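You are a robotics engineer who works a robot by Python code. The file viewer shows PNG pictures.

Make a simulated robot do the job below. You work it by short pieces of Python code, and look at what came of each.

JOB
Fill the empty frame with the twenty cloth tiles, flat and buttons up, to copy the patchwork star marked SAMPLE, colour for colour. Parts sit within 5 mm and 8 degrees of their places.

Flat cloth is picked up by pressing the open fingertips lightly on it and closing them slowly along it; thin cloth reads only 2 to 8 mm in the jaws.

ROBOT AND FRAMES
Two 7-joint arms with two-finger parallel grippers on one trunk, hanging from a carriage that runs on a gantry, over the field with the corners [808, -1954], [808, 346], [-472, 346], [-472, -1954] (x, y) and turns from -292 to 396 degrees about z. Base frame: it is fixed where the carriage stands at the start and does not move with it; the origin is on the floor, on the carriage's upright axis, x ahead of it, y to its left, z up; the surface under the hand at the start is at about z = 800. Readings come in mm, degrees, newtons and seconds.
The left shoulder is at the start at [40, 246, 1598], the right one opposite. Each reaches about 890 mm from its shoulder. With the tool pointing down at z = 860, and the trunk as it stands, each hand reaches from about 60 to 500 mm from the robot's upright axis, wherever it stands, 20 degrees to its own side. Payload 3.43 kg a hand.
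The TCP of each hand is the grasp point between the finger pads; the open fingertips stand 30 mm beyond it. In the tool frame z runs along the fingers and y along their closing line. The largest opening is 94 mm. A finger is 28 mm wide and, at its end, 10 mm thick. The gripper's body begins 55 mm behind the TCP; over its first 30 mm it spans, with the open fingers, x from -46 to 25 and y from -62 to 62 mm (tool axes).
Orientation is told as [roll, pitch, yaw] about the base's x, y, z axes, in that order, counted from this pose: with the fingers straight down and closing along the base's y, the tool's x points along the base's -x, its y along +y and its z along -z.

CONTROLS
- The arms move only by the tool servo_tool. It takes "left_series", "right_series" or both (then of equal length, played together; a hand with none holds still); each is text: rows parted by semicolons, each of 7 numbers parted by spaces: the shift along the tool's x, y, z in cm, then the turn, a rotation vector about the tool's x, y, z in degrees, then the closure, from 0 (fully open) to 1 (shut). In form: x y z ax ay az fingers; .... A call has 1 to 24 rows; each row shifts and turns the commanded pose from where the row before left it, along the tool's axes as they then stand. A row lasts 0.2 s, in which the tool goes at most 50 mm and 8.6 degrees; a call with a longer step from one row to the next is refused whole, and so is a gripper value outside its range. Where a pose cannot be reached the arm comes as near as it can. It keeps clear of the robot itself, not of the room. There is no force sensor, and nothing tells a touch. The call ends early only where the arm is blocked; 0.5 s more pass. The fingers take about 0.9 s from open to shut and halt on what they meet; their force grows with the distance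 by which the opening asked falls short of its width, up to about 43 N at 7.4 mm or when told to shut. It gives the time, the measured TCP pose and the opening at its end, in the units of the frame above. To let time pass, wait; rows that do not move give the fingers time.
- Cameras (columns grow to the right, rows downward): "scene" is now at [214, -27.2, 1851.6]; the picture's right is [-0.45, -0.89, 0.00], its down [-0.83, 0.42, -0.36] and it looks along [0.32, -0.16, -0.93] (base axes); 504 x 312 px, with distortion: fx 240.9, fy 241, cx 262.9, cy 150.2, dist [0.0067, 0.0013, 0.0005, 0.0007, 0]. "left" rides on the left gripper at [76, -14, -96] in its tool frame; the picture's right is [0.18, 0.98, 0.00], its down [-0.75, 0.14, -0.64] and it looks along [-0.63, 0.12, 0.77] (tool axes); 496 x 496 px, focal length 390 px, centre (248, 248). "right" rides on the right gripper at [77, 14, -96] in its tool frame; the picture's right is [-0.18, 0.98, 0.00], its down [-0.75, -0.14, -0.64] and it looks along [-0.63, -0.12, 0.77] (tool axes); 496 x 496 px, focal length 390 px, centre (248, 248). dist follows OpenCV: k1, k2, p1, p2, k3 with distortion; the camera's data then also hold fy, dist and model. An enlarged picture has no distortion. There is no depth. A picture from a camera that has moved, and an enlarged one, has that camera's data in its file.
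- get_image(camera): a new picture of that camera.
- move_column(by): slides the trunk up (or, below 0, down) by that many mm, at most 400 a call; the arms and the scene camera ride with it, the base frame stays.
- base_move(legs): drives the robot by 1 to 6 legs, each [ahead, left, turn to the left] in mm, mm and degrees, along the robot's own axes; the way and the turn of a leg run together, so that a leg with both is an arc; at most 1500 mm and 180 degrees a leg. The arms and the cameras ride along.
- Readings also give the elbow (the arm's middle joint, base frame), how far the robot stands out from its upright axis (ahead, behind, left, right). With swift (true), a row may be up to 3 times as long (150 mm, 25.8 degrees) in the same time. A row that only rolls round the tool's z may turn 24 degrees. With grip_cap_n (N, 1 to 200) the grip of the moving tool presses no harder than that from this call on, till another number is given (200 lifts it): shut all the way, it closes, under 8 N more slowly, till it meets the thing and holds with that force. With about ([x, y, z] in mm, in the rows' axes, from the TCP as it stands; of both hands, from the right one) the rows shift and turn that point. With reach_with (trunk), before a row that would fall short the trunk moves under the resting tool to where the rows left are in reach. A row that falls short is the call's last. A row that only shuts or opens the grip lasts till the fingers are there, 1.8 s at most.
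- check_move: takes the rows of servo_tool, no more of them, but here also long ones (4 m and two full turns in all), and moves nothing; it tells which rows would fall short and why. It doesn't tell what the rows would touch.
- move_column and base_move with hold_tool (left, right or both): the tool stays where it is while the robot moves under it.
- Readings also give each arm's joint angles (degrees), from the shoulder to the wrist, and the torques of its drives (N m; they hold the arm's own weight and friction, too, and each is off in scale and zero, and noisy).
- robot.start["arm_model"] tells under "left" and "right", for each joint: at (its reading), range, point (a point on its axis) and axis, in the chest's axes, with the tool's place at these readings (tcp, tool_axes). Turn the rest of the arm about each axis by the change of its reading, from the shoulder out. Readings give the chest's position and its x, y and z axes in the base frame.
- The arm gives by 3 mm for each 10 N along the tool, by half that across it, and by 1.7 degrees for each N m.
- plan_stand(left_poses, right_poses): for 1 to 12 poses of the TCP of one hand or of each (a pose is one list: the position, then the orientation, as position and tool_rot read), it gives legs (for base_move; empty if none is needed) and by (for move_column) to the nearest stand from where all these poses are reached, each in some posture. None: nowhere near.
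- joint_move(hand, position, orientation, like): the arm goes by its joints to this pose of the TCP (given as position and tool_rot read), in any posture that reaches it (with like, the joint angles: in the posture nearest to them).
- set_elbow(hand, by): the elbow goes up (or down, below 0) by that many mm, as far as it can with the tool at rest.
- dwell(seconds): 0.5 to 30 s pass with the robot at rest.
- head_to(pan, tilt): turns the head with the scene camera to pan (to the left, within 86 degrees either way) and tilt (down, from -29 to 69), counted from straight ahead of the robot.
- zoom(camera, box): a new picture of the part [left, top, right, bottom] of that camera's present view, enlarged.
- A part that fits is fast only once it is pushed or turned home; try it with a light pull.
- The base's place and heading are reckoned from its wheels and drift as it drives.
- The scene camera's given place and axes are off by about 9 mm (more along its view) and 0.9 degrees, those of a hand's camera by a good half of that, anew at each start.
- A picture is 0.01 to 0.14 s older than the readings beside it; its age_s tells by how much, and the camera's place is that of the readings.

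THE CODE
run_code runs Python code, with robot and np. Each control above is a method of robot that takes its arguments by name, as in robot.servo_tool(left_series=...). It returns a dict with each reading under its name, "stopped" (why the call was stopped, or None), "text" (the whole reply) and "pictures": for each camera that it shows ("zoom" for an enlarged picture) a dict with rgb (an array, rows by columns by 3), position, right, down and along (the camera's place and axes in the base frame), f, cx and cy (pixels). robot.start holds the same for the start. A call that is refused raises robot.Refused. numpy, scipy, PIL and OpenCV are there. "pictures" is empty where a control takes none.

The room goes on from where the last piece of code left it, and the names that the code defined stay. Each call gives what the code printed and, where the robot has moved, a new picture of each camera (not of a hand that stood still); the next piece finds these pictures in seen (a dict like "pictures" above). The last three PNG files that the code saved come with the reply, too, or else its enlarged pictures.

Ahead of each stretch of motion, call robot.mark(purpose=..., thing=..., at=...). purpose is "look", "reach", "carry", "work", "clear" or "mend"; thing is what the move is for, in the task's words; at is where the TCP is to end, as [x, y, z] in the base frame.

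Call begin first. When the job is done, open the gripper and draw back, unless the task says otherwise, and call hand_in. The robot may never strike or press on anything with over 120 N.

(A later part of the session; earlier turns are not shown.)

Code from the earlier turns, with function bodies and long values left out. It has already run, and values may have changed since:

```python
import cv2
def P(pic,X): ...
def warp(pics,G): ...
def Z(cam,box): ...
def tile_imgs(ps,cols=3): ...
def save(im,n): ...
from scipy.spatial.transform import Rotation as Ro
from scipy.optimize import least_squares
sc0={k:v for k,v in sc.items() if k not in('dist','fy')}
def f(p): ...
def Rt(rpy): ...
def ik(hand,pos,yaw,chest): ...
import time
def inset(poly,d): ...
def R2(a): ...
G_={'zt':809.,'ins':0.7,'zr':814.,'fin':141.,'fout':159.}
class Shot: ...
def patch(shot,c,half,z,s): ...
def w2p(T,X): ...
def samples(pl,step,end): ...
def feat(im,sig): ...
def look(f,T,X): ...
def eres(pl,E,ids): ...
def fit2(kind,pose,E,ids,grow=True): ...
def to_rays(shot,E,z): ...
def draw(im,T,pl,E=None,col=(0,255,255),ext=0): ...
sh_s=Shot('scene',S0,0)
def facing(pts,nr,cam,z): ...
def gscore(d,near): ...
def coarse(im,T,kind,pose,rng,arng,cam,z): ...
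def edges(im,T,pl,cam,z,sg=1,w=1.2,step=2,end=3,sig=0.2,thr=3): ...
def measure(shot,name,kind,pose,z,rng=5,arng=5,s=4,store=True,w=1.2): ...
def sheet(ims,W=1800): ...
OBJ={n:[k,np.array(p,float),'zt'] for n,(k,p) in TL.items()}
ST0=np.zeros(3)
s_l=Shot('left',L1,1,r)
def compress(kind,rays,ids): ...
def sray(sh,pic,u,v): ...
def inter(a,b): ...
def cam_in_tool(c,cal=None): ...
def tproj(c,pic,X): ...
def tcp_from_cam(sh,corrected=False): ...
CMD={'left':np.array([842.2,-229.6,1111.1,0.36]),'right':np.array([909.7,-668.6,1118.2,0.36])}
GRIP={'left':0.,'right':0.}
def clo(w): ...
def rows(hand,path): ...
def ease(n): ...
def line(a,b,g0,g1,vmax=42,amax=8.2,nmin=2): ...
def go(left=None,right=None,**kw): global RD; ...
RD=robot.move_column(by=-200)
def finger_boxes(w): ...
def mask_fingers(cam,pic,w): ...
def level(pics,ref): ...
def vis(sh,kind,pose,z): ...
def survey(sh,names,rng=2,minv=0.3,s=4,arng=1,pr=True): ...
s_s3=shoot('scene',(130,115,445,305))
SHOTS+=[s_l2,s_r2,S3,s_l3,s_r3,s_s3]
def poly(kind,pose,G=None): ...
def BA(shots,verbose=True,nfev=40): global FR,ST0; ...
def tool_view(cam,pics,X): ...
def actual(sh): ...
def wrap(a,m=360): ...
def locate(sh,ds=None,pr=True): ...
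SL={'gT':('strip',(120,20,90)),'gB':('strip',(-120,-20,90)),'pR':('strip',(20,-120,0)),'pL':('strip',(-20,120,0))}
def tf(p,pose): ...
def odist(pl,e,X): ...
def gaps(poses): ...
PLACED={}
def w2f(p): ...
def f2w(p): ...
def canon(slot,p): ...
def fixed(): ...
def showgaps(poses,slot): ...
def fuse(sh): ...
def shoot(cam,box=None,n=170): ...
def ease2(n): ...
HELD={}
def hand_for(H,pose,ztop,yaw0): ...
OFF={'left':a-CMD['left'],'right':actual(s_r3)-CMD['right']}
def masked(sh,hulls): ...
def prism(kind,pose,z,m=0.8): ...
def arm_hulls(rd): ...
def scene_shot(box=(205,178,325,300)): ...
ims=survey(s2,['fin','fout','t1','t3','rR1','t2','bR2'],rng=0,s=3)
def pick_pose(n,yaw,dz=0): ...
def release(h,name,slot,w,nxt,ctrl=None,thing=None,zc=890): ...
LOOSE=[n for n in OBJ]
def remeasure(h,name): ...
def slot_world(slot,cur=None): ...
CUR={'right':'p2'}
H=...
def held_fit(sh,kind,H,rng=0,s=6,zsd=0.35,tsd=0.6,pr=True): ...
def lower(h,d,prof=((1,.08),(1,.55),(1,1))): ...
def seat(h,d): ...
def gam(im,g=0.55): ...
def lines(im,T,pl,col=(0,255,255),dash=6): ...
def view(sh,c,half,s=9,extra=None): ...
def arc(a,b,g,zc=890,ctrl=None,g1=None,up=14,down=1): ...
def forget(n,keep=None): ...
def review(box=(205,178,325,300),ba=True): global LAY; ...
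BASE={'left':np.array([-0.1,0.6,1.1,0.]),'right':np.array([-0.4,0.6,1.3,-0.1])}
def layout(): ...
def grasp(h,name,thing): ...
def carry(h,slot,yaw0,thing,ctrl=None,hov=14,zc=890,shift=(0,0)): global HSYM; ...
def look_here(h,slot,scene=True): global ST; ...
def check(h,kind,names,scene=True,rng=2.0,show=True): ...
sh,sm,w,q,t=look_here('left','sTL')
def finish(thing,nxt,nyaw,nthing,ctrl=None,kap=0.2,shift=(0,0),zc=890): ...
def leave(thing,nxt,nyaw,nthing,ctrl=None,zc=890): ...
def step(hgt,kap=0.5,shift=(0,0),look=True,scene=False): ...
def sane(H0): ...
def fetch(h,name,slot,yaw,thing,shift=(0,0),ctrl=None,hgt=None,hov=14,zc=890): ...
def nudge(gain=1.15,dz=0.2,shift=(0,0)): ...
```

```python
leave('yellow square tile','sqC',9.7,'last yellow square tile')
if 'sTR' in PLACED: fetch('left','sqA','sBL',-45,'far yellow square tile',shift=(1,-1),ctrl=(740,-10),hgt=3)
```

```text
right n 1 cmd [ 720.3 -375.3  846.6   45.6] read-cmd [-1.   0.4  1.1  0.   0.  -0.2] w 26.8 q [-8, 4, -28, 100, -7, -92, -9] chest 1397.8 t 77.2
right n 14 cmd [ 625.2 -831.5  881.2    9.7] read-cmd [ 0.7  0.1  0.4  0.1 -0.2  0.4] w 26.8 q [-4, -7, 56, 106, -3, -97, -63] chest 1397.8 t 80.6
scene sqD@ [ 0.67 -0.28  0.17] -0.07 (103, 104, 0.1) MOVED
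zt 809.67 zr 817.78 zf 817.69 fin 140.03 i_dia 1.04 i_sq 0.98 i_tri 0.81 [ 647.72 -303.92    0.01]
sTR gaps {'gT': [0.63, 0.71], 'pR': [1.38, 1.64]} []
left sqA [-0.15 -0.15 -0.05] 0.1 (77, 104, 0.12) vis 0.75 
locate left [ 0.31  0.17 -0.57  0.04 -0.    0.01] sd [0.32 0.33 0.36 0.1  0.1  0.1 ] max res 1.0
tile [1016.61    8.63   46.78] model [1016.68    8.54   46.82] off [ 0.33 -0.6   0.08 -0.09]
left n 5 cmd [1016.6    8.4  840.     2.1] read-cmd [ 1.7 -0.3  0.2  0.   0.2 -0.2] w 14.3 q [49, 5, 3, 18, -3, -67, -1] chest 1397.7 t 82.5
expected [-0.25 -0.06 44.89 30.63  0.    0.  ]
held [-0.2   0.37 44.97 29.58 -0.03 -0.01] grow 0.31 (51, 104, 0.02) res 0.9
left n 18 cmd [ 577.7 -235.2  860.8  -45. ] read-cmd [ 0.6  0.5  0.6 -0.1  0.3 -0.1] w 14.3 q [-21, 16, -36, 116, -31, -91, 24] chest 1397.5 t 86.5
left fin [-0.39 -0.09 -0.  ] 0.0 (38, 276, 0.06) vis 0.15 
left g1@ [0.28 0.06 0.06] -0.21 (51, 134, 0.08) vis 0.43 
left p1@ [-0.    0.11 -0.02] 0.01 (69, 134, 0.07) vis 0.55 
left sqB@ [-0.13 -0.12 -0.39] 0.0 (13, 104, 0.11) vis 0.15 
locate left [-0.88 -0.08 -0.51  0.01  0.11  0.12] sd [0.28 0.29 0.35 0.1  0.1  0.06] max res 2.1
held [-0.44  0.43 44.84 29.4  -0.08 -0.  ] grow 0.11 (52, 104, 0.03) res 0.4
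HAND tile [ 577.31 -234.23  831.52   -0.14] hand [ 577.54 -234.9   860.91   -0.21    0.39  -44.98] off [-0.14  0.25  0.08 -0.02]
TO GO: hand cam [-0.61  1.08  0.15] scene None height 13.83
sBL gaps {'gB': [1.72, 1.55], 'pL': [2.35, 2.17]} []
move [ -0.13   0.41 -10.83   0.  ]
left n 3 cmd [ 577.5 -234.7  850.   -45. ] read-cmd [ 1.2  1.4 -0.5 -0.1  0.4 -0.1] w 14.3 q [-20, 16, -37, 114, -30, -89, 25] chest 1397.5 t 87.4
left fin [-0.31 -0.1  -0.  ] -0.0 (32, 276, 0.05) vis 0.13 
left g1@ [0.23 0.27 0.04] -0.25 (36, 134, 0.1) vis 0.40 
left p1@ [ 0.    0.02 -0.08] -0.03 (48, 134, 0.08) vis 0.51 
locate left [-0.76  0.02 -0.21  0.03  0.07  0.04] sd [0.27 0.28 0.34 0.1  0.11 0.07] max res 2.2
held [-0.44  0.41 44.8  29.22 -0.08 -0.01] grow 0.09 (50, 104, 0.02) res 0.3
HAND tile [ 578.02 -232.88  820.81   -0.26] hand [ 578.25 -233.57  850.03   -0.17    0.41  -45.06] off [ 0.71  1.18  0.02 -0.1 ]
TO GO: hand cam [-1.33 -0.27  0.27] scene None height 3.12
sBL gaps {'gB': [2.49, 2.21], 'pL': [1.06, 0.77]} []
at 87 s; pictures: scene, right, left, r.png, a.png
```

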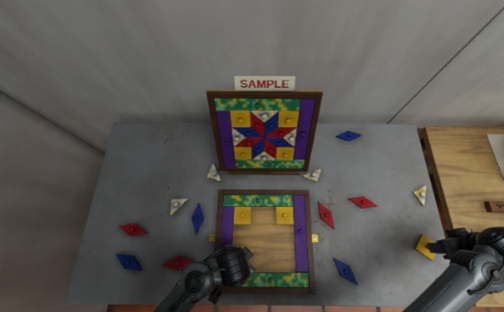

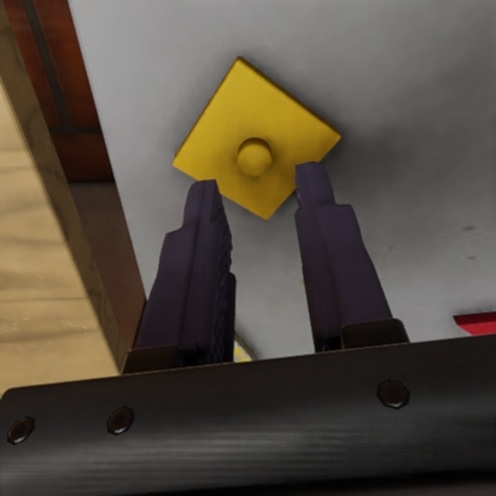

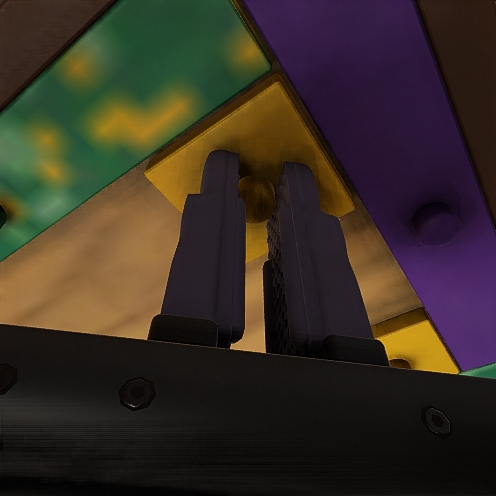

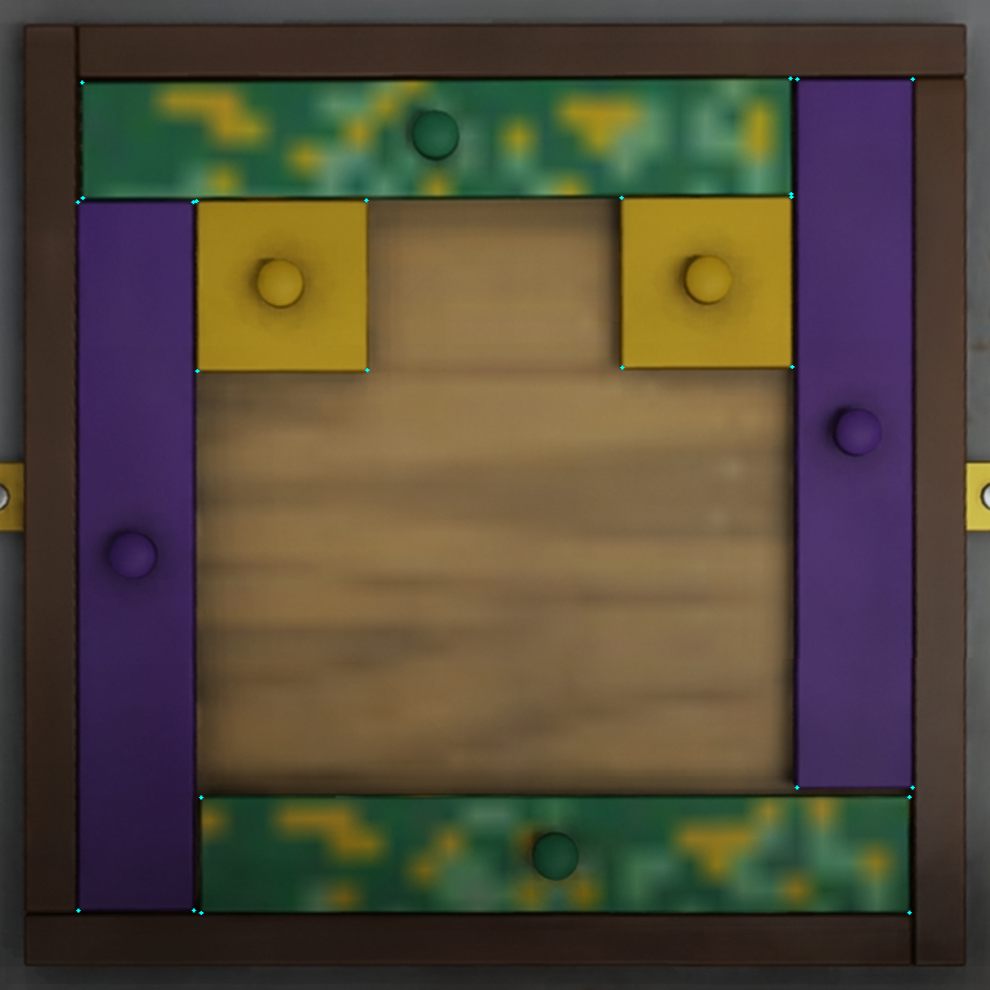

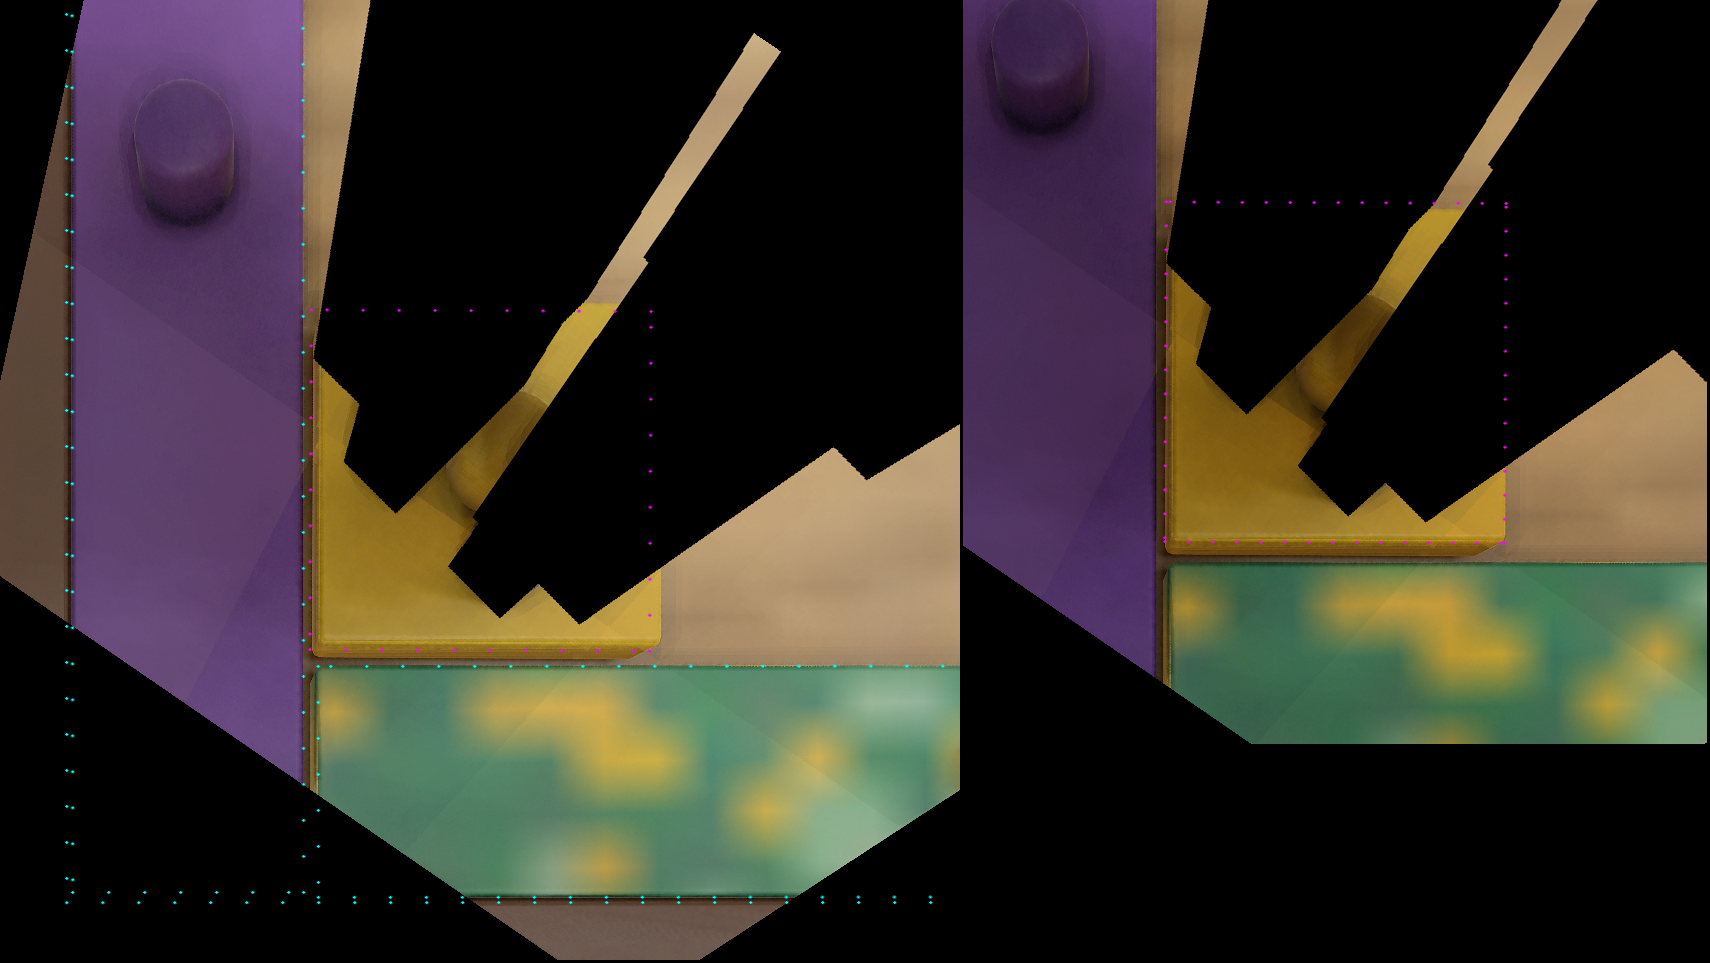

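```python
za=Z('left',[135,140,218,223]); zb=Z('left',[235,50,318,133])
save(tile_imgs([gam(cv2.resize(z['rgb'],None,fx=1.8,fy=1.8,interpolation=cv2.INTER_CUBIC),.7) for z in(za,zb)],2),'a.png')
```

```text
at 87 s; pictures: a.png
```

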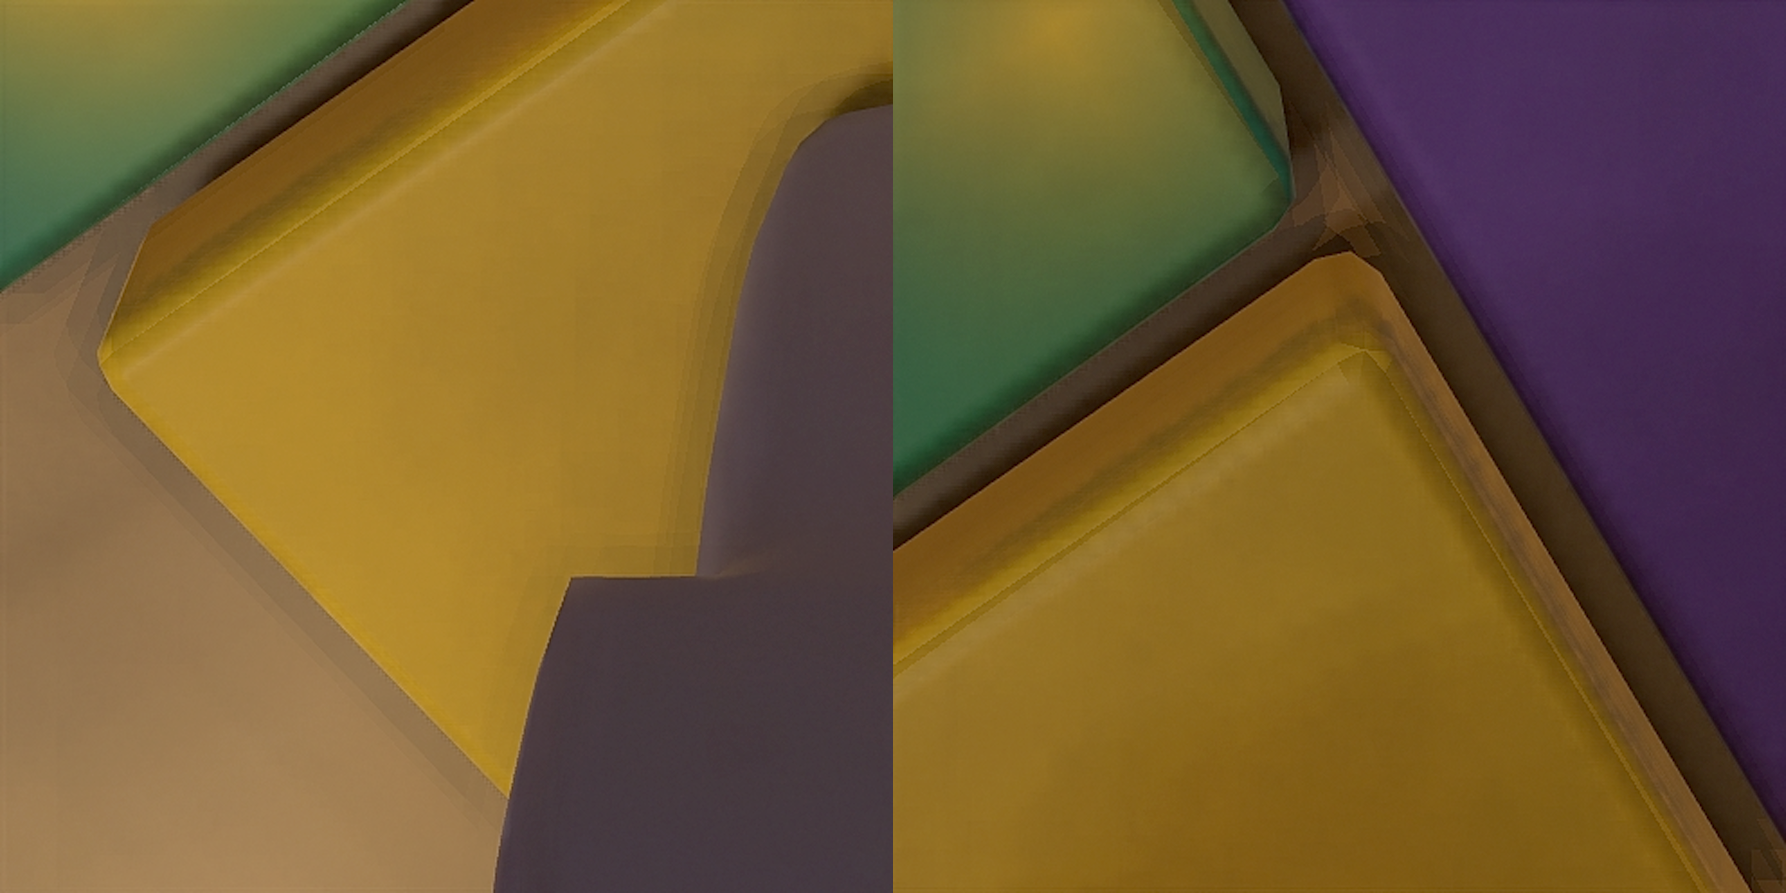

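```python
from matplotlib.path import Path
TE=[8.3]
def inside(pl,X,m=0):
    return np.all([odist(pl,e,X)[0]<m for e in range(len(pl))],0)
def held_sil(sh,kind,H,zsd=0.35,tsd=0.25,xsd=3,s=7,w=0.9,pr=True,te_free=False,occl=True):
    t=tcp_from_cam(sh,True); Rh=Ro.from_euler('xyz',t[3:],degrees=True).as_matrix(); p,Rc=sh.pose(); pl=poly(kind,(0,0,0))
    def world(H):
        R=Rh@Ro.from_euler('zxy',[H[2],H[4],H[5]],degrees=True).as_matrix(); return t[:3]+Rh@[H[0],H[1],-H[3]],R
    H0=np.array(H,float); x=np.r_[H0,TE[0]]; H0[[4,5]]*=0.5
    c,R=world(H); hf=np.abs(pl@R[:2,:2].T).max(0)+12; z=c[2]; im,T=patch(sh,c,hf,z,s); f=feat(im,1.0); imf=im.astype(np.float32)
    pts,nr,ids=samples(pl,1.2,2.5)
    for it in range(3):
        c,R=world(x[:6]); o=(p-c)@R; fac=((o[:2]-pts)*nr).sum(1)>0
        X=c+np.c_[pts,-x[6]*fac]@R.T; D=X-p; Q=p[:2]+D[:,:2]*((z-p[2])/D[:,2])[:,None]; N=nr@R[:2,:2].T
        ok=np.ones(len(pts),bool)
        if occl:
            Qn=p[:2]+D[:,:2]*((G_['zf']-p[2])/D[:,2])[:,None]; low=X[:,2]<G_['zf']
            for n in PLACED.values(): ok&=~(low&inside(poly(*OBJ[n][:2]),Qn,0.6))
        ts=np.arange(-w-.2,w+.21,0.05); tg=N[:,::-1]*[1,-1]
        prf=sum(look(f,T,(Q+tg*u)[:,None]+N[:,None]*ts[None,:,None]) for u in(-.4,0,.4))/3
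        g=np.linalg.norm(prf[:,8:]-prf[:,:-8],axis=-1); tt=ts[4:-4]; k=g.argmax(1)
        ok&=(g.max(1)>5)&(k>0)&(k<len(tt)-1)
        for u in(-w-.5,w+.5):
            for v in(-.8,.8): ok&=look(imf,T,Q+N*u+tg*v).sum(-1)>2
        E=Q+N*tt[k][:,None]; d=(np.c_[E,np.full(len(E),z)]-p)[ok]; ii=ids[ok]; ff=fac[ok]
        cnt=np.bincount(ii,minlength=4); wt=np.sqrt(np.minimum(2.5/np.maximum(cnt,1),0.4))[ii]
        sd=np.array([xsd,0.3 if kind=='strip' else min(xsd,0.7),xsd,zsd,tsd,tsd,2 if te_free else 0.02])
        def raw(x):
            c,R=world(x[:6]); o=(p-c)@R; v=d@R; return eres(pl,o[:2]-v[:,:2]*((o[2]+x[6]*ff)/v[:,2])[:,None],ii)
        def res(x):
            r=raw(x)/0.1; return np.r_[wt*np.sign(r)*np.sqrt(4*np.log1p(r*r/4)),(x-np.r_[H0,TE[0]])/sd]
        x=least_squares(res,x).x
    c,R=world(x[:6]); r=raw(x)
    if pr: print('held',x.round(2),' '.join('e%d%s n%d %.2f/%.2f'%(e,'b' if ff[ii==e][0] else 't',(ii==e).sum(),np.median(r[ii==e]),r[ii==e].std()) for e in np.unique(ii)))
    im=gam(im,.7); draw(im,T,pl@R[:2,:2].T+c[:2],E[ok])
    return x[:6],np.r_[c,np.degrees(np.arctan2(R[1,0],R[0,0]))],im
sh=shoot('left'); sh.d=ST['sm'].d
H=np.array([-0.2,0.1,44.9,30.6,0,0]); ims=[]
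for tf_ in(False,True):
    a,b,im=held_sil(sh,'sq',H,zsd=2,te_free=tf_,occl=False); ims.append(im); print(b.round(2))
# calibrate the thickness on the hover pictures of tiles lying on the table
for s_ in SHOTS:
    for n in('sqA','sqB','sqD'):
        if s_.cam!='scene' and n in s_.obs and len(s_.obs[n][2])>70:
            a=actual(s_); p=OBJ[n][1]; H=np.r_[R2(a[3]).T@(p[:2]-a[:2]),p[2]-a[3],a[2]-G_['zt'],0,0]; print(s_.cam,n,H.round(2))
            a,b,im=held_sil(s_,'sq',H,zsd=0.4,te_free=True,occl=False); ims.append(im)
save(sheet(ims),'a.png')
```

```text
Traceback (most recent call last):
  File "code51", line 2, in <module>
    from matplotlib.path import Path
ModuleNotFoundError: No module named 'matplotlib'
at 87 s; pictures: none, as the robot has not moved
```

```python
TE=[8.3]
def inside(pl,X,m=0):
    return np.all([odist(pl,e,X)[0]<m for e in range(len(pl))],0)
def held_sil(sh,kind,H,zsd=0.35,tsd=0.25,xsd=3,s=7,w=0.9,pr=True,te_free=False,occl=True):
    t=tcp_from_cam(sh,True); Rh=Ro.from_euler('xyz',t[3:],degrees=True).as_matrix(); p,Rc=sh.pose(); pl=poly(kind,(0,0,0))
    def world(H):
        R=Rh@Ro.from_euler('zxy',[H[2],H[4],H[5]],degrees=True).as_matrix(); return t[:3]+Rh@[H[0],H[1],-H[3]],R
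    H0=np.array(H,float); x=np.r_[H0,TE[0]]; H0[[4,5]]*=0.5
    c,R=world(H); hf=np.abs(pl@R[:2,:2].T).max(0)+12; z=c[2]; im,T=patch(sh,c,hf,z,s); f=feat(im,1.0); imf=im.astype(np.float32)
    pts,nr,ids=samples(pl,1.2,2.5)
    for it in range(3):
        c,R=world(x[:6]); o=(p-c)@R; fac=((o[:2]-pts)*nr).sum(1)>0
        X=c+np.c_[pts,-x[6]*fac]@R.T; D=X-p; Q=p[:2]+D[:,:2]*((z-p[2])/D[:,2])[:,None]; N=nr@R[:2,:2].T
        ok=np.ones(len(pts),bool)
        if occl:
            Qn=p[:2]+D[:,:2]*((G_['zf']-p[2])/D[:,2])[:,None]; low=X[:,2]<G_['zf']
            for n in PLACED.values(): ok&=~(low&inside(poly(*OBJ[n][:2]),Qn,0.6))
        ts=np.arange(-w-.2,w+.21,0.05); tg=N[:,::-1]*[1,-1]
        prf=sum(look(f,T,(Q+tg*u)[:,None]+N[:,None]*ts[None,:,None]) for u in(-.4,0,.4))/3
        g=np.linalg.norm(prf[:,8:]-prf[:,:-8],axis=-1); tt=ts[4:-4]; k=g.argmax(1)
        ok&=(g.max(1)>5)&(k>0)&(k<len(tt)-1)
        for u in(-w-.5,w+.5):
            for v in(-.8,.8): ok&=look(imf,T,Q+N*u+tg*v).sum(-1)>2
        E=Q+N*tt[k][:,None]; d=(np.c_[E,np.full(len(E),z)]-p)[ok]; ii=ids[ok]; ff=fac[ok]
        cnt=np.bincount(ii,minlength=4); wt=np.sqrt(np.minimum(2.5/np.maximum(cnt,1),0.4))[ii]
        sd=np.array([xsd,0.3 if kind=='strip' else min(xsd,0.7),xsd,zsd,tsd,tsd,2 if te_free else 0.02])
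        def raw(x):
            c,R=world(x[:6]); o=(p-c)@R; v=d@R; return eres(pl,o[:2]-v[:,:2]*((o[2]+x[6]*ff)/v[:,2])[:,None],ii)
        def res(x):
            r=raw(x)/0.1; return np.r_[wt*np.sign(r)*np.sqrt(4*np.log1p(r*r/4)),(x-np.r_[H0,TE[0]])/sd]
        x=least_squares(res,x).x
    c,R=world(x[:6]); r=raw(x)
    if pr: print('held',x.round(2),' '.join('e%d%s n%d %.2f/%.2f'%(e,'b' if ff[ii==e][0] else 't',(ii==e).sum(),np.median(r[ii==e]),r[ii==e].std()) for e in np.unique(ii)))
    im=gam(im,.7); draw(im,T,pl@R[:2,:2].T+c[:2],E[ok])
    return x[:6],np.r_[c,np.degrees(np.arctan2(R[1,0],R[0,0]))],im
sh=shoot('left'); sh.d=ST['sm'].d
H=np.array([-0.2,0.1,44.9,30.6,0,0]); ims=[]
for tf_ in(False,True):
    a,b,im=held_sil(sh,'sq',H,zsd=2,te_free=tf_,occl=False); ims.append(im); print(b.round(2))
for s_ in SHOTS:
    for n in('sqA','sqB','sqD'):
        if s_.cam!='scene' and n in s_.obs and len(s_.obs[n][2])>70 and s_.stand:
            a=actual(s_); p=OBJ[n][1]; H=np.r_[R2(a[3]).T@(p[:2]-a[:2]),p[2]-a[3],a[2]-G_['zt'],0,0]; print(s_.cam,n,H.round(2))
            a,b,im=held_sil(s_,'sq',H,zsd=0.4,te_free=True,occl=False); ims.append(im)
save(sheet(ims),'a.png')
```

```text
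held [ 0.71  0.04 44.68 31.01 -0.06  0.1   8.3 ] e0b n41 0.01/0.03 e1b n43 -0.05/0.26 e2t n8 0.00/0.02 e3t n3 -0.01/0.02
[ 578.56 -233.95  819.02   -0.37]
held [ 0.49 -0.04 44.67 30.78 -0.01  0.04  7.7 ] e0b n40 0.00/0.04 e1b n42 -0.00/0.24 e2t n8 0.00/0.00 e3t n3 0.01/0.02
[ 578.34 -233.85  819.24   -0.39]
left sqB [ 1.25 -1.35 -0.18 74.29  0.    0.  ]
held [ 1.36 -1.13 -0.21 74.07  0.03  0.01  8.21] e0t n25 0.00/0.02 e1b n44 -0.00/0.00 e2t n28 0.00/0.02 e3t n24 -0.00/0.01
right sqD [ 0.86 -1.74 44.47 75.44  0.    0.  ]
held [ 1.   -1.57 44.45 75.34  0.05  0.01  8.56] e0b n44 0.00/0.10 e1b n37 0.00/0.02 e2t n25 0.00/0.04 e3t n22 0.05/0.05
left sqA [-0.39  1.28 44.81 71.78  0.    0.  ]
held [ 0.08  0.96 44.81 72.05  0.04 -0.02  8.23] e0b n44 -0.02/0.15 e1b n44 -0.00/0.02 e2t n17 -0.04/0.02 e3t n25 -0.00/0.04
at 87 s; pictures: none, as the robot has not moved
```

```python
import os; print(os.getcwd(), os.path.getmtime('a.png')-time.time())
def check(h,kind,names,scene=True,rng=2.0,show=True):
    sh=shoot(h); H=HELD[h]
    H,w,im=held_sil(sh,kind,H,zsd=0.25,xsd=0.5,pr=False)
    sm=masked(sh,[prism(kind,w[[0,1,3]],w[2],0.3)])
    for i in range(2): sm.obs.clear(); survey(sm,names,rng=0,minv=0.1,s=4,pr=False); locate(sm,pr=False)
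    sm.obs.clear(); survey(sm,names,rng=0,minv=0.1,s=6,pr=False); locate(sm); sh.d=sm.d; print('seen',list(sm.obs))
    H,w,im=held_sil(sh,kind,HELD[h],zsd=0.25,xsd=0.5); t=tcp_from_cam(sh,True); sh.im=im
    print('HAND tile',w.round(2),'hand',t.round(2),'off',(actual(sh)-CMD[h]).round(2))
    return sh,sm,H,w,None
def look_here(h,slot,scene=False):
    global ST
    k=SL[slot][0]; sh,sm,H,w,q=check(h,k,['fin','fout']+list(PLACED.values())+[n for n in LOOSE if n!=CUR[h]])
    t=slot_world(slot,w[3]); HELD[h]=H
    print('TO GO',(t-w[[0,1,3]]).round(2),'height %.2f'%(w[2]-G_['zf']))
    showgaps(dict(fixed(),**{slot:canon(slot,w2f(w[[0,1,3]]))}),slot)
    save(sheet([view(sh,w[:2],72,5.5,extra=poly(k,w[[0,1,3]])),sh.im]),'look.png')
    ST=dict(h=h,slot=slot,w=w,t=t,off=actual(sh)-CMD[h],sm=sm,sh=sh)
    return sh,sm,w,q,t
def grasp(h,name,thing):
    CUR[h]=name; sh,off,im=remeasure(h,name); k,p,_=OBJ[name]
    tg=pick_pose(name,CMD[h][3]+off[3]); assert np.linalg.norm(tg[:2]-CMD[h][:2])<9
    robot.mark(purpose='reach',thing=thing,at=tg[:3].tolist())
    a=CMD[h].copy(); b=tg-(off*[.35,.35,.4,1]+BASE[h]*[.65,.65,.6,0])
    pa=[np.r_[a+(b-a)*[u,u,v,u],GRIP[h]] for u,v in((.6,.2),(1,.55),(1,.85),(1,1))]+[np.r_[b,1.0]]
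    go(**{h:pa},grip_cap_n=25)
    s2=shoot(h); sm=masked(s2,[prism(k,p,G_['zt'],2.5)]); survey(sm,[n for n in LOOSE if n!=name]+['fout'],rng=0,minv=.15,pr=False); locate(sm,pr=False); s2.d=sm.d
    a=actual(s2); H=np.r_[R2(a[3]).T@(p[:2]-a[:2]),p[2]-a[3],max(a[2]-G_['zt'],30.5),0,0]; print('expected',H.round(2)); H[1]=0
    H,w,im2=held_sil(s2,k,H,zsd=0.5,tsd=0.1,w=1.6,pr=False,occl=False); H,w,im2=held_sil(s2,k,H,zsd=0.4,tsd=0.1,occl=False)
    HELD[h]=H; OFF[h]=a-CMD[h]; save(sheet([im,im2]),'look.png')
    return 11<RD[h+'_gripper_width']<18 and H[3]<32.1
HELD['left']=np.array([0.6,0.0,44.68,30.9,0,0])
look_here('left','sBL');
```

```text
/workdir/runs/start0 -31.51707887649536
locate left [-0.98  0.06  0.2  -0.03  0.1   0.06] sd [0.26 0.28 0.32 0.1  0.11 0.06] max res 1.0
seen ['fin', 'g1@', 'p1@']
held [ 0.7  -0.02 44.65 30.93 -0.03  0.09  8.3 ] e0b n41 0.00/0.04 e1b n42 -0.05/0.23 e2t n8 0.00/0.00 e3t n3 -0.04/0.02
HAND tile [ 578.28 -233.97  819.5    -0.39] hand [ 578.04 -233.52  850.43   -0.23    0.4   -45.04] off [ 0.49  1.23  0.42 -0.07]
TO GO [-1.58  0.82  0.4 ] height 1.81
sBL gaps {'gB': [2.81, 2.4], 'pL': [2.22, 1.79]} []
at 87 s; pictures: look.png
```

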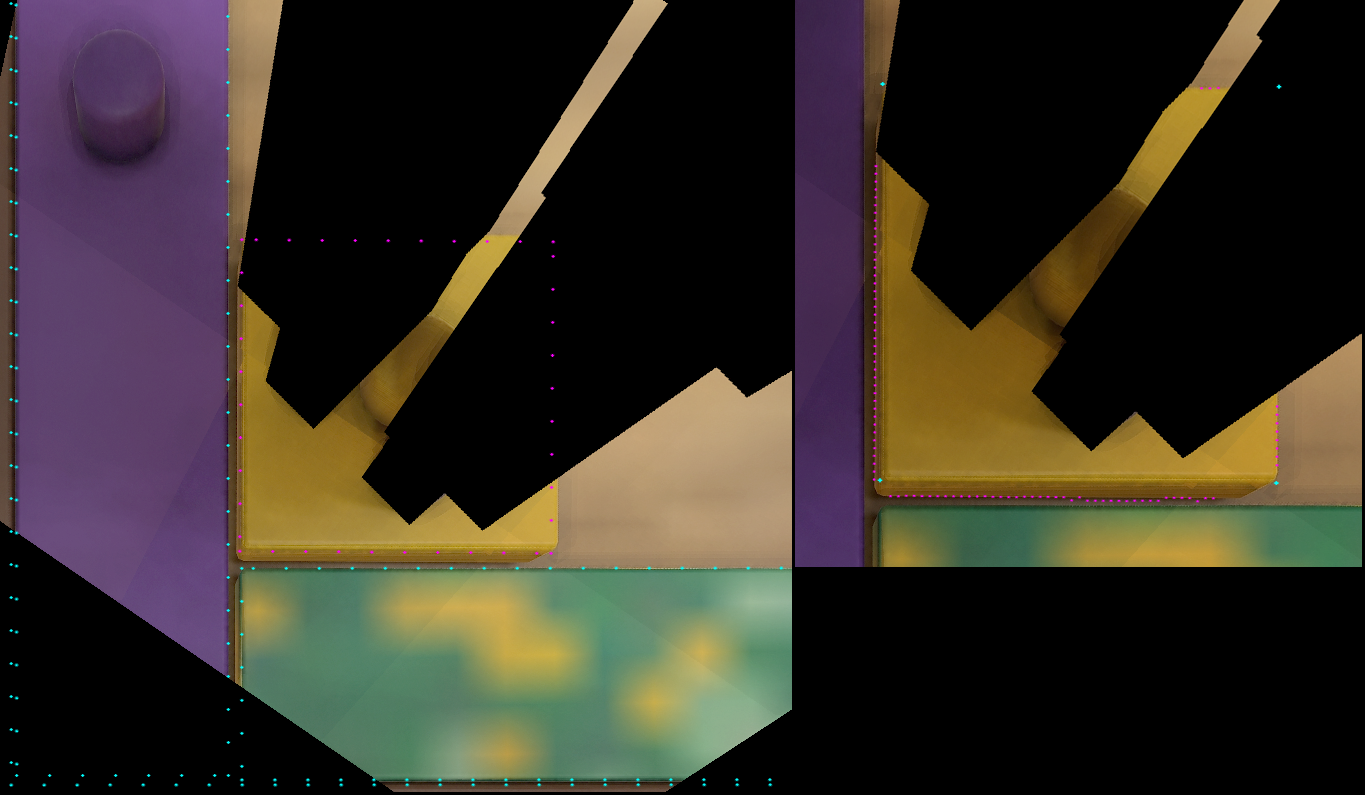

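```python
def finish(thing,nxt,nyaw,nthing,ctrl=None,kap=0.2,shift=(0,0),zc=890,tol=0.8):
    h,slot=ST['h'],ST['slot']
    sh,sm,w,q,t=step(-0.15,kap,shift)
    if abs(w[2]-G_['zf'])>1.1 or np.linalg.norm((t-w[[0,1,3]])[:2])>tol or abs(t[2]-w[3])>0.8 or max(abs(HELD[h][4:]))>1: print('NOT RELEASED'); return
    leave(thing,nxt,nyaw,nthing,ctrl,zc)
finish('far yellow square tile','t2',47.8,'white triangle tile',shift=(-.2,.2),kap=0.3)
p_,R_=sh_s.pose(); Rz=np.eye(3); Rz[:2,:2]=R2(ST0[2]); p_=Rz@p_+[ST0[0],ST0[1],0]; R_=Rz@R_
cp=dict(sc0,position=p_,right=R_[:,0],down=R_[:,1],along=R_[:,2])
pts=np.array([(131,347),(733,125),(828,695),(328,903)])/10+[195,15]
def easel(p,h=140.):
    R=Ro.from_euler('z',p[4]).as_matrix(); up=R@[np.cos(p[3]),0,np.sin(p[3])]; rt=R@[0,-1,0.]; c=p[:3]
    return np.array([c+h*up-h*rt,c+h*up+h*rt,c-h*up+h*rt,c-h*up-h*rt])
r=least_squares(lambda p:(P(cp,easel(p))-pts).ravel(),[950,-300,950,1.1,0]); EA=r.x; print(EA,np.degrees(EA[3]),easel(EA,157).round(1))
X=easel(EA); ex=(X[1]-X[0])/280; ey=(X[0]-X[3])/280
rect=np.stack(np.meshgrid(np.arange(-175,175,.5),np.arange(175,-175,-.5)),-1); ims=[]
for s_ in(s_l,s_s3):
    im=warp(s_.cpics(),EA[:3]+rect[...,:1]*ex+rect[...,1:]*ey); cv2.rectangle(im,(70,70),(630,630),(0,255,255),1); ims.append(im)
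save(sheet(ims),'easel.png'); print(OBJ['t1'],OBJ['t3'])
```

```text
move [-1.61  1.21 -1.96  0.2 ]
left n 2 cmd [ 575.9 -233.5  848.   -44.8] read-cmd [-0.9  0.9  1.2 -0.1  0.3 -0.3] w 14.3 q [-20, 17, -37, 114, -30, -88, 25] chest 1397.5 t 87.8
locate left [-0.27 -0.44 -0.06 -0.13  0.06  0.05] sd [0.26 0.26 0.32 0.1  0.11 0.06] max res 2.8
seen ['fin', 'g1@', 'p1@']
held [ 0.8  -0.16 44.81 30.85 -0.07  0.05  8.3 ] e0b n31 0.00/0.02 e2t n8 -0.00/0.02 e3t n3 -0.00/0.00
HAND tile [ 575.76 -233.1   818.75   -0.21] hand [ 575.46 -232.4   849.6    -0.21    0.16  -45.02] off [-0.48  1.13  1.55 -0.26]
TO GO [ 0.94 -0.05  0.22] height 1.06
sBL gaps {'gB': [0.21, -0.03], 'pL': [1.26, 1.01]} []
NOT RELEASED
[ 946.19918318 -308.29491012  950.81432995    1.12848064   -0.00177715] 64.65717796287393 [[1013.7 -151.4 1092.7]
 [1013.1 -465.4 1092.7]
 [ 878.7 -465.2  808.9]
 [ 879.3 -151.2  808.9]]
['tri', array([ 863.72065908, -123.26368553,  116.43112144]), 'zt'] ['tri', array([ 860.56063026, -483.44062509, -158.71713523]), 'zt']
at 88 s; pictures: scene, look.png, easel.png
```

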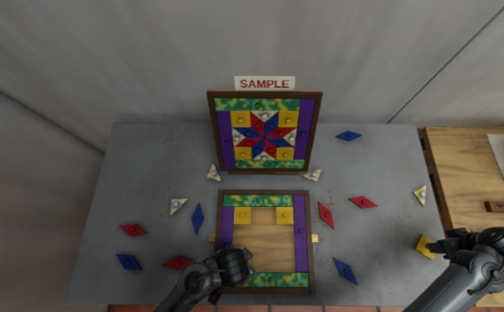

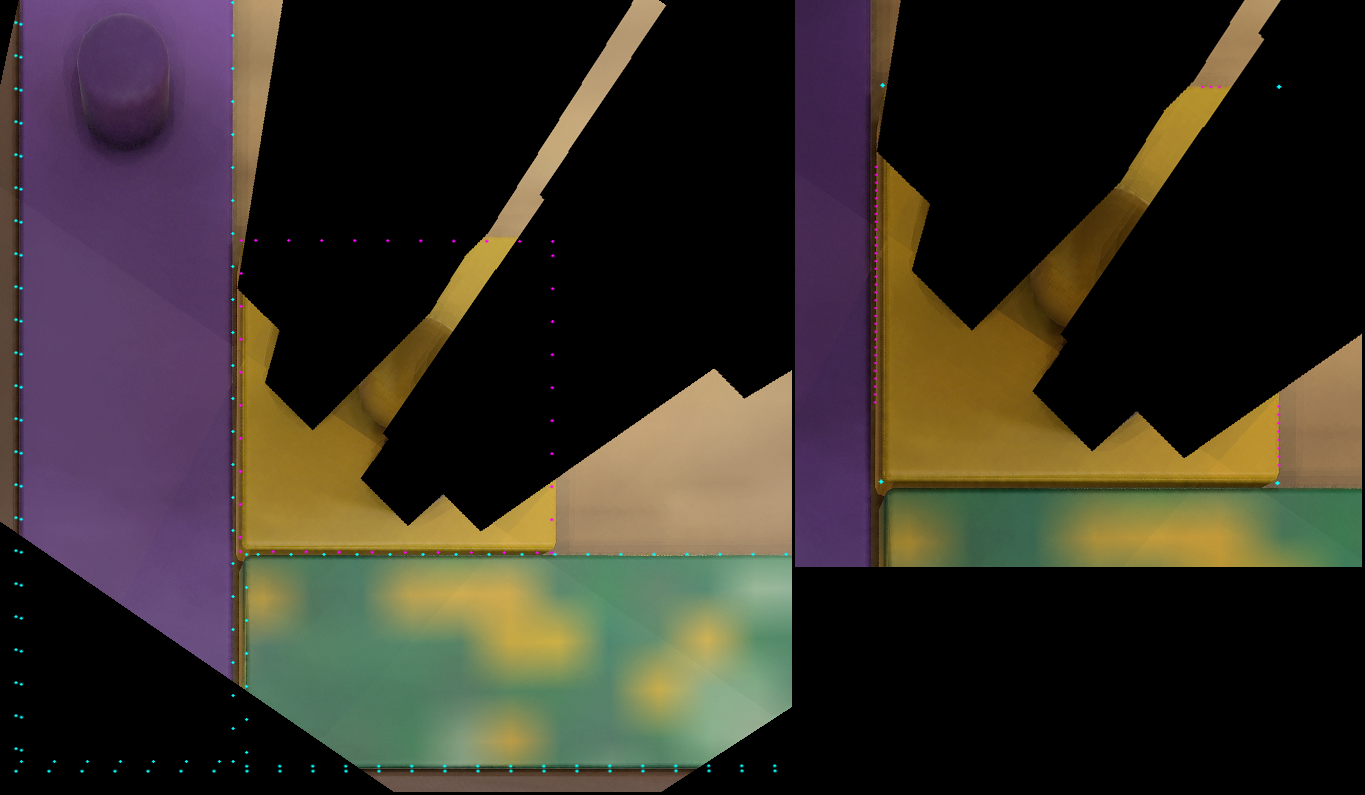

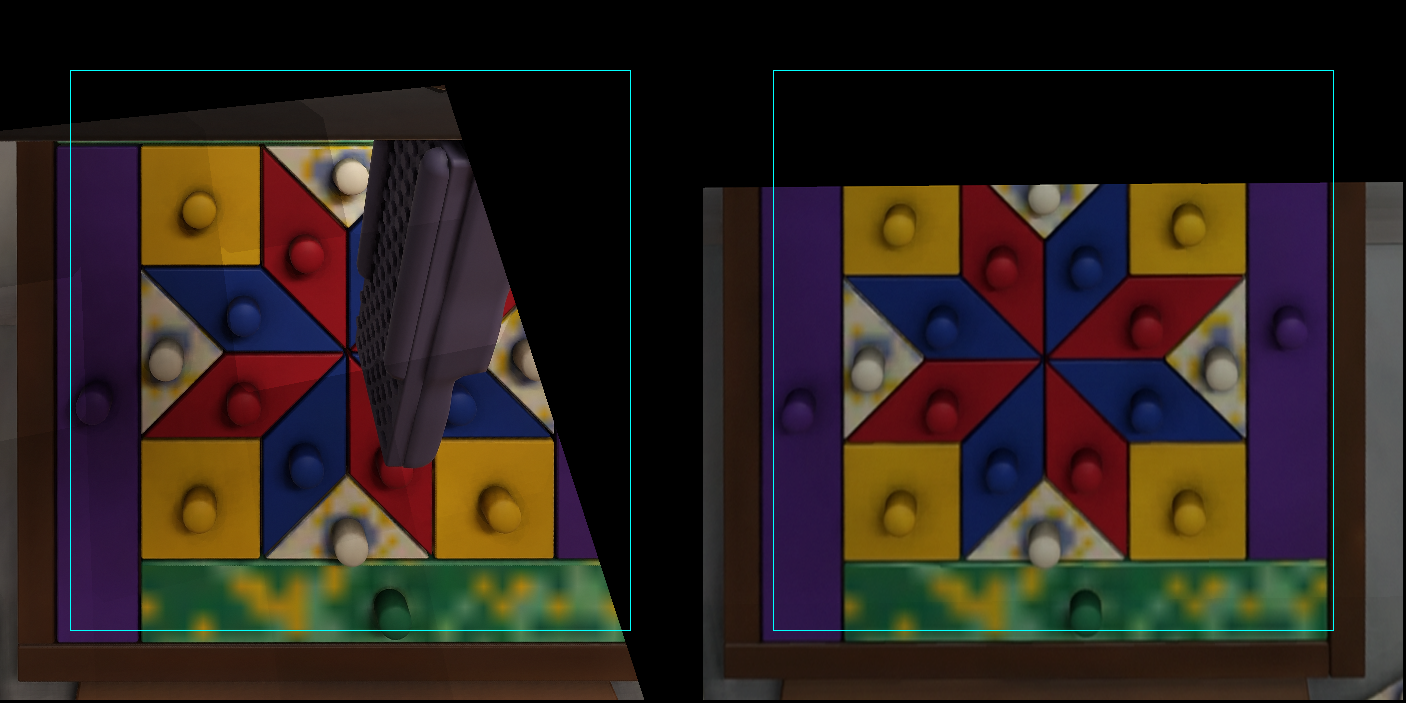

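```python
seat('left',[0.3,0,-1.0,0]); ST['w']=ST['w']+[0.3,0,0,0]
leave('far yellow square tile','t2',47.8,'white triangle tile')
obs=[]
for s_,lst in((s_l,[((141,144),(-1,1)),((141,561),(-1,-1)),((556,561),(1,-1)),((348,352),(0,0))]),(s_s3,[((141,562),(-1,-1)),((544,562),(1,-1)),((342,358),(0,0))])):
    for (u,v),q in lst:
        X=EA[:3]+(-175+u*.5)*ex+(175-v*.5)*ey; c=s_.pose()[0]; obs.append((c,(X-c)/np.linalg.norm(X-c),q))
def f(p):
    E=easel(p,1); e1=(E[1]-E[0])/2; e2=(E[0]-E[3])/2
    return np.concatenate([np.cross(p[:3]+99*(q[0]*e1+q[1]*e2)-c,d) for c,d,q in obs])
r=least_squares(f,EA); EA=r.x; print(EA,np.degrees(EA[3]),abs(r.fun).max(),easel(EA,157).round(1))
def easel_gap(pose,w=27):
    # least distance from the hand's boxes to the easel's slab
    E=easel(EA,1); e1=(E[1]-E[0])/2; e2=(E[0]-E[3])/2; n=np.cross(e1,e2); n*=-np.sign(n[0]); out=[]
    R=Rt([0,0,pose[3]])
    for lo,hi in(((-14,-w/2-10,5),(14,w/2+10,30)),((-16,-w/2-19,-55),(17,w/2+19,10)),((-46,-62,-85),(25,62,-55)),((-55,-65,-250),(55,65,-100)),((50,-40,-130),(105,40,-72))):
        g=np.stack(np.meshgrid(*[np.linspace(a,b,25) for a,b in zip(lo,hi)]),-1).reshape(-1,3)@R.T+pose[:3]-EA[:3]
        d=np.stack([np.maximum(abs(g@e1)-157,0),np.maximum(abs(g@e2)-157,0),np.maximum(np.maximum(g@n,-g@n-20),0)],1); out.append(np.linalg.norm(d,axis=1).min())
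    return np.round(out,1)
for y in(-60,-45,-30,-15,0,60,90,120,150): print('t1',y,easel_gap(pick_pose('t1',y)),'t3',-y,easel_gap(pick_pose('t3',-y)))
```

```text
left n 1 cmd [ 576.2 -233.5  847.   -44.8] read-cmd [ 0.3 -0.1  1.3 -0.1  0.3 -0.3] w 14.3 q [-20, 17, -37, 114, -30, -88, 25] chest 1397.6 t 88.3
left n 1 cmd [ 576.2 -233.5  847.   -44.8] read-cmd [0.7 0.6 0.3 0.  0.2 0.1] w 27.3 q [-20, 17, -37, 114, -30, -88, 26] chest 1397.5 t 89.1
left n 15 cmd [753.6  -5.3 881.6  47.8] read-cmd [-1.4  2.2  1.4  0.1  0.2  0.1] w 27.4 q [-10, -2, 10, 107, -2, -97, 39] chest 1397.7 t 92.6
scene sqA@ [ 0.1  -0.37  0.61] -0.13 (52, 104, 0.11) MOVED
zt 809.80 zr 817.83 zf 817.75 fin 139.98 i_dia 1.05 i_sq 1.00 i_tri 0.82 [ 647.83 -303.98    0.  ]
sBL gaps {'gB': [-0.08, 0.38], 'pL': [1.5, 1.93]} []
[ 938.10031153 -304.52649035  960.93889967    1.1180962    -0.00184275] 64.0621931896986 0.42163361111278164 [[1007.1 -147.7 1102.1]
 [1006.5 -461.7 1102.1]
 [ 869.1 -461.4  819.8]
 [ 869.7 -147.4  819.8]]
t1 -60 [ 9.8 10.2  0.   0.  93.7] t3 60 [ 9.4  9.8  0.   0.  93.2]
t1 -45 [ 7.3  8.6  2.5  7.5 97.6] t3 45 [ 7.7  9.   1.9  7.8 98. ]
t1 -30 [ 3.2  5.4  3.  12.2 98.1] t3 30 [ 4.6  6.6  4.5 13.5 99.2]
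t1 -15 [ 0.   1.4  2.3 12.7 95.7] t3 15 [ 0.3  3.1  3.4 14.4 97.5]
t1 0 [ 0.5  0.   0.   8.8 91. ] t3 0 [ 0.   0.   0.  11.2 93.4]
t1 60 [ 0.1  0.   0.   3.6 37.4] t3 -60 [ 0.   0.   0.   4.1 39.8]
t1 90 [10.  7.  0.  0. 10.] t3 -90 [ 8.   5.   0.   2.2 12.5]
t1 120 [ 9.8  9.2 17.   0.   0. ] t3 -120 [ 9.4  8.8 16.4  0.   0. ]
t1 150 [ 3.2  4.5 22.4 12.2  0. ] t3 -150 [ 4.6  5.7 23.5 13.5  0. ]
at 93 s; pictures: scene, left, r.png
```

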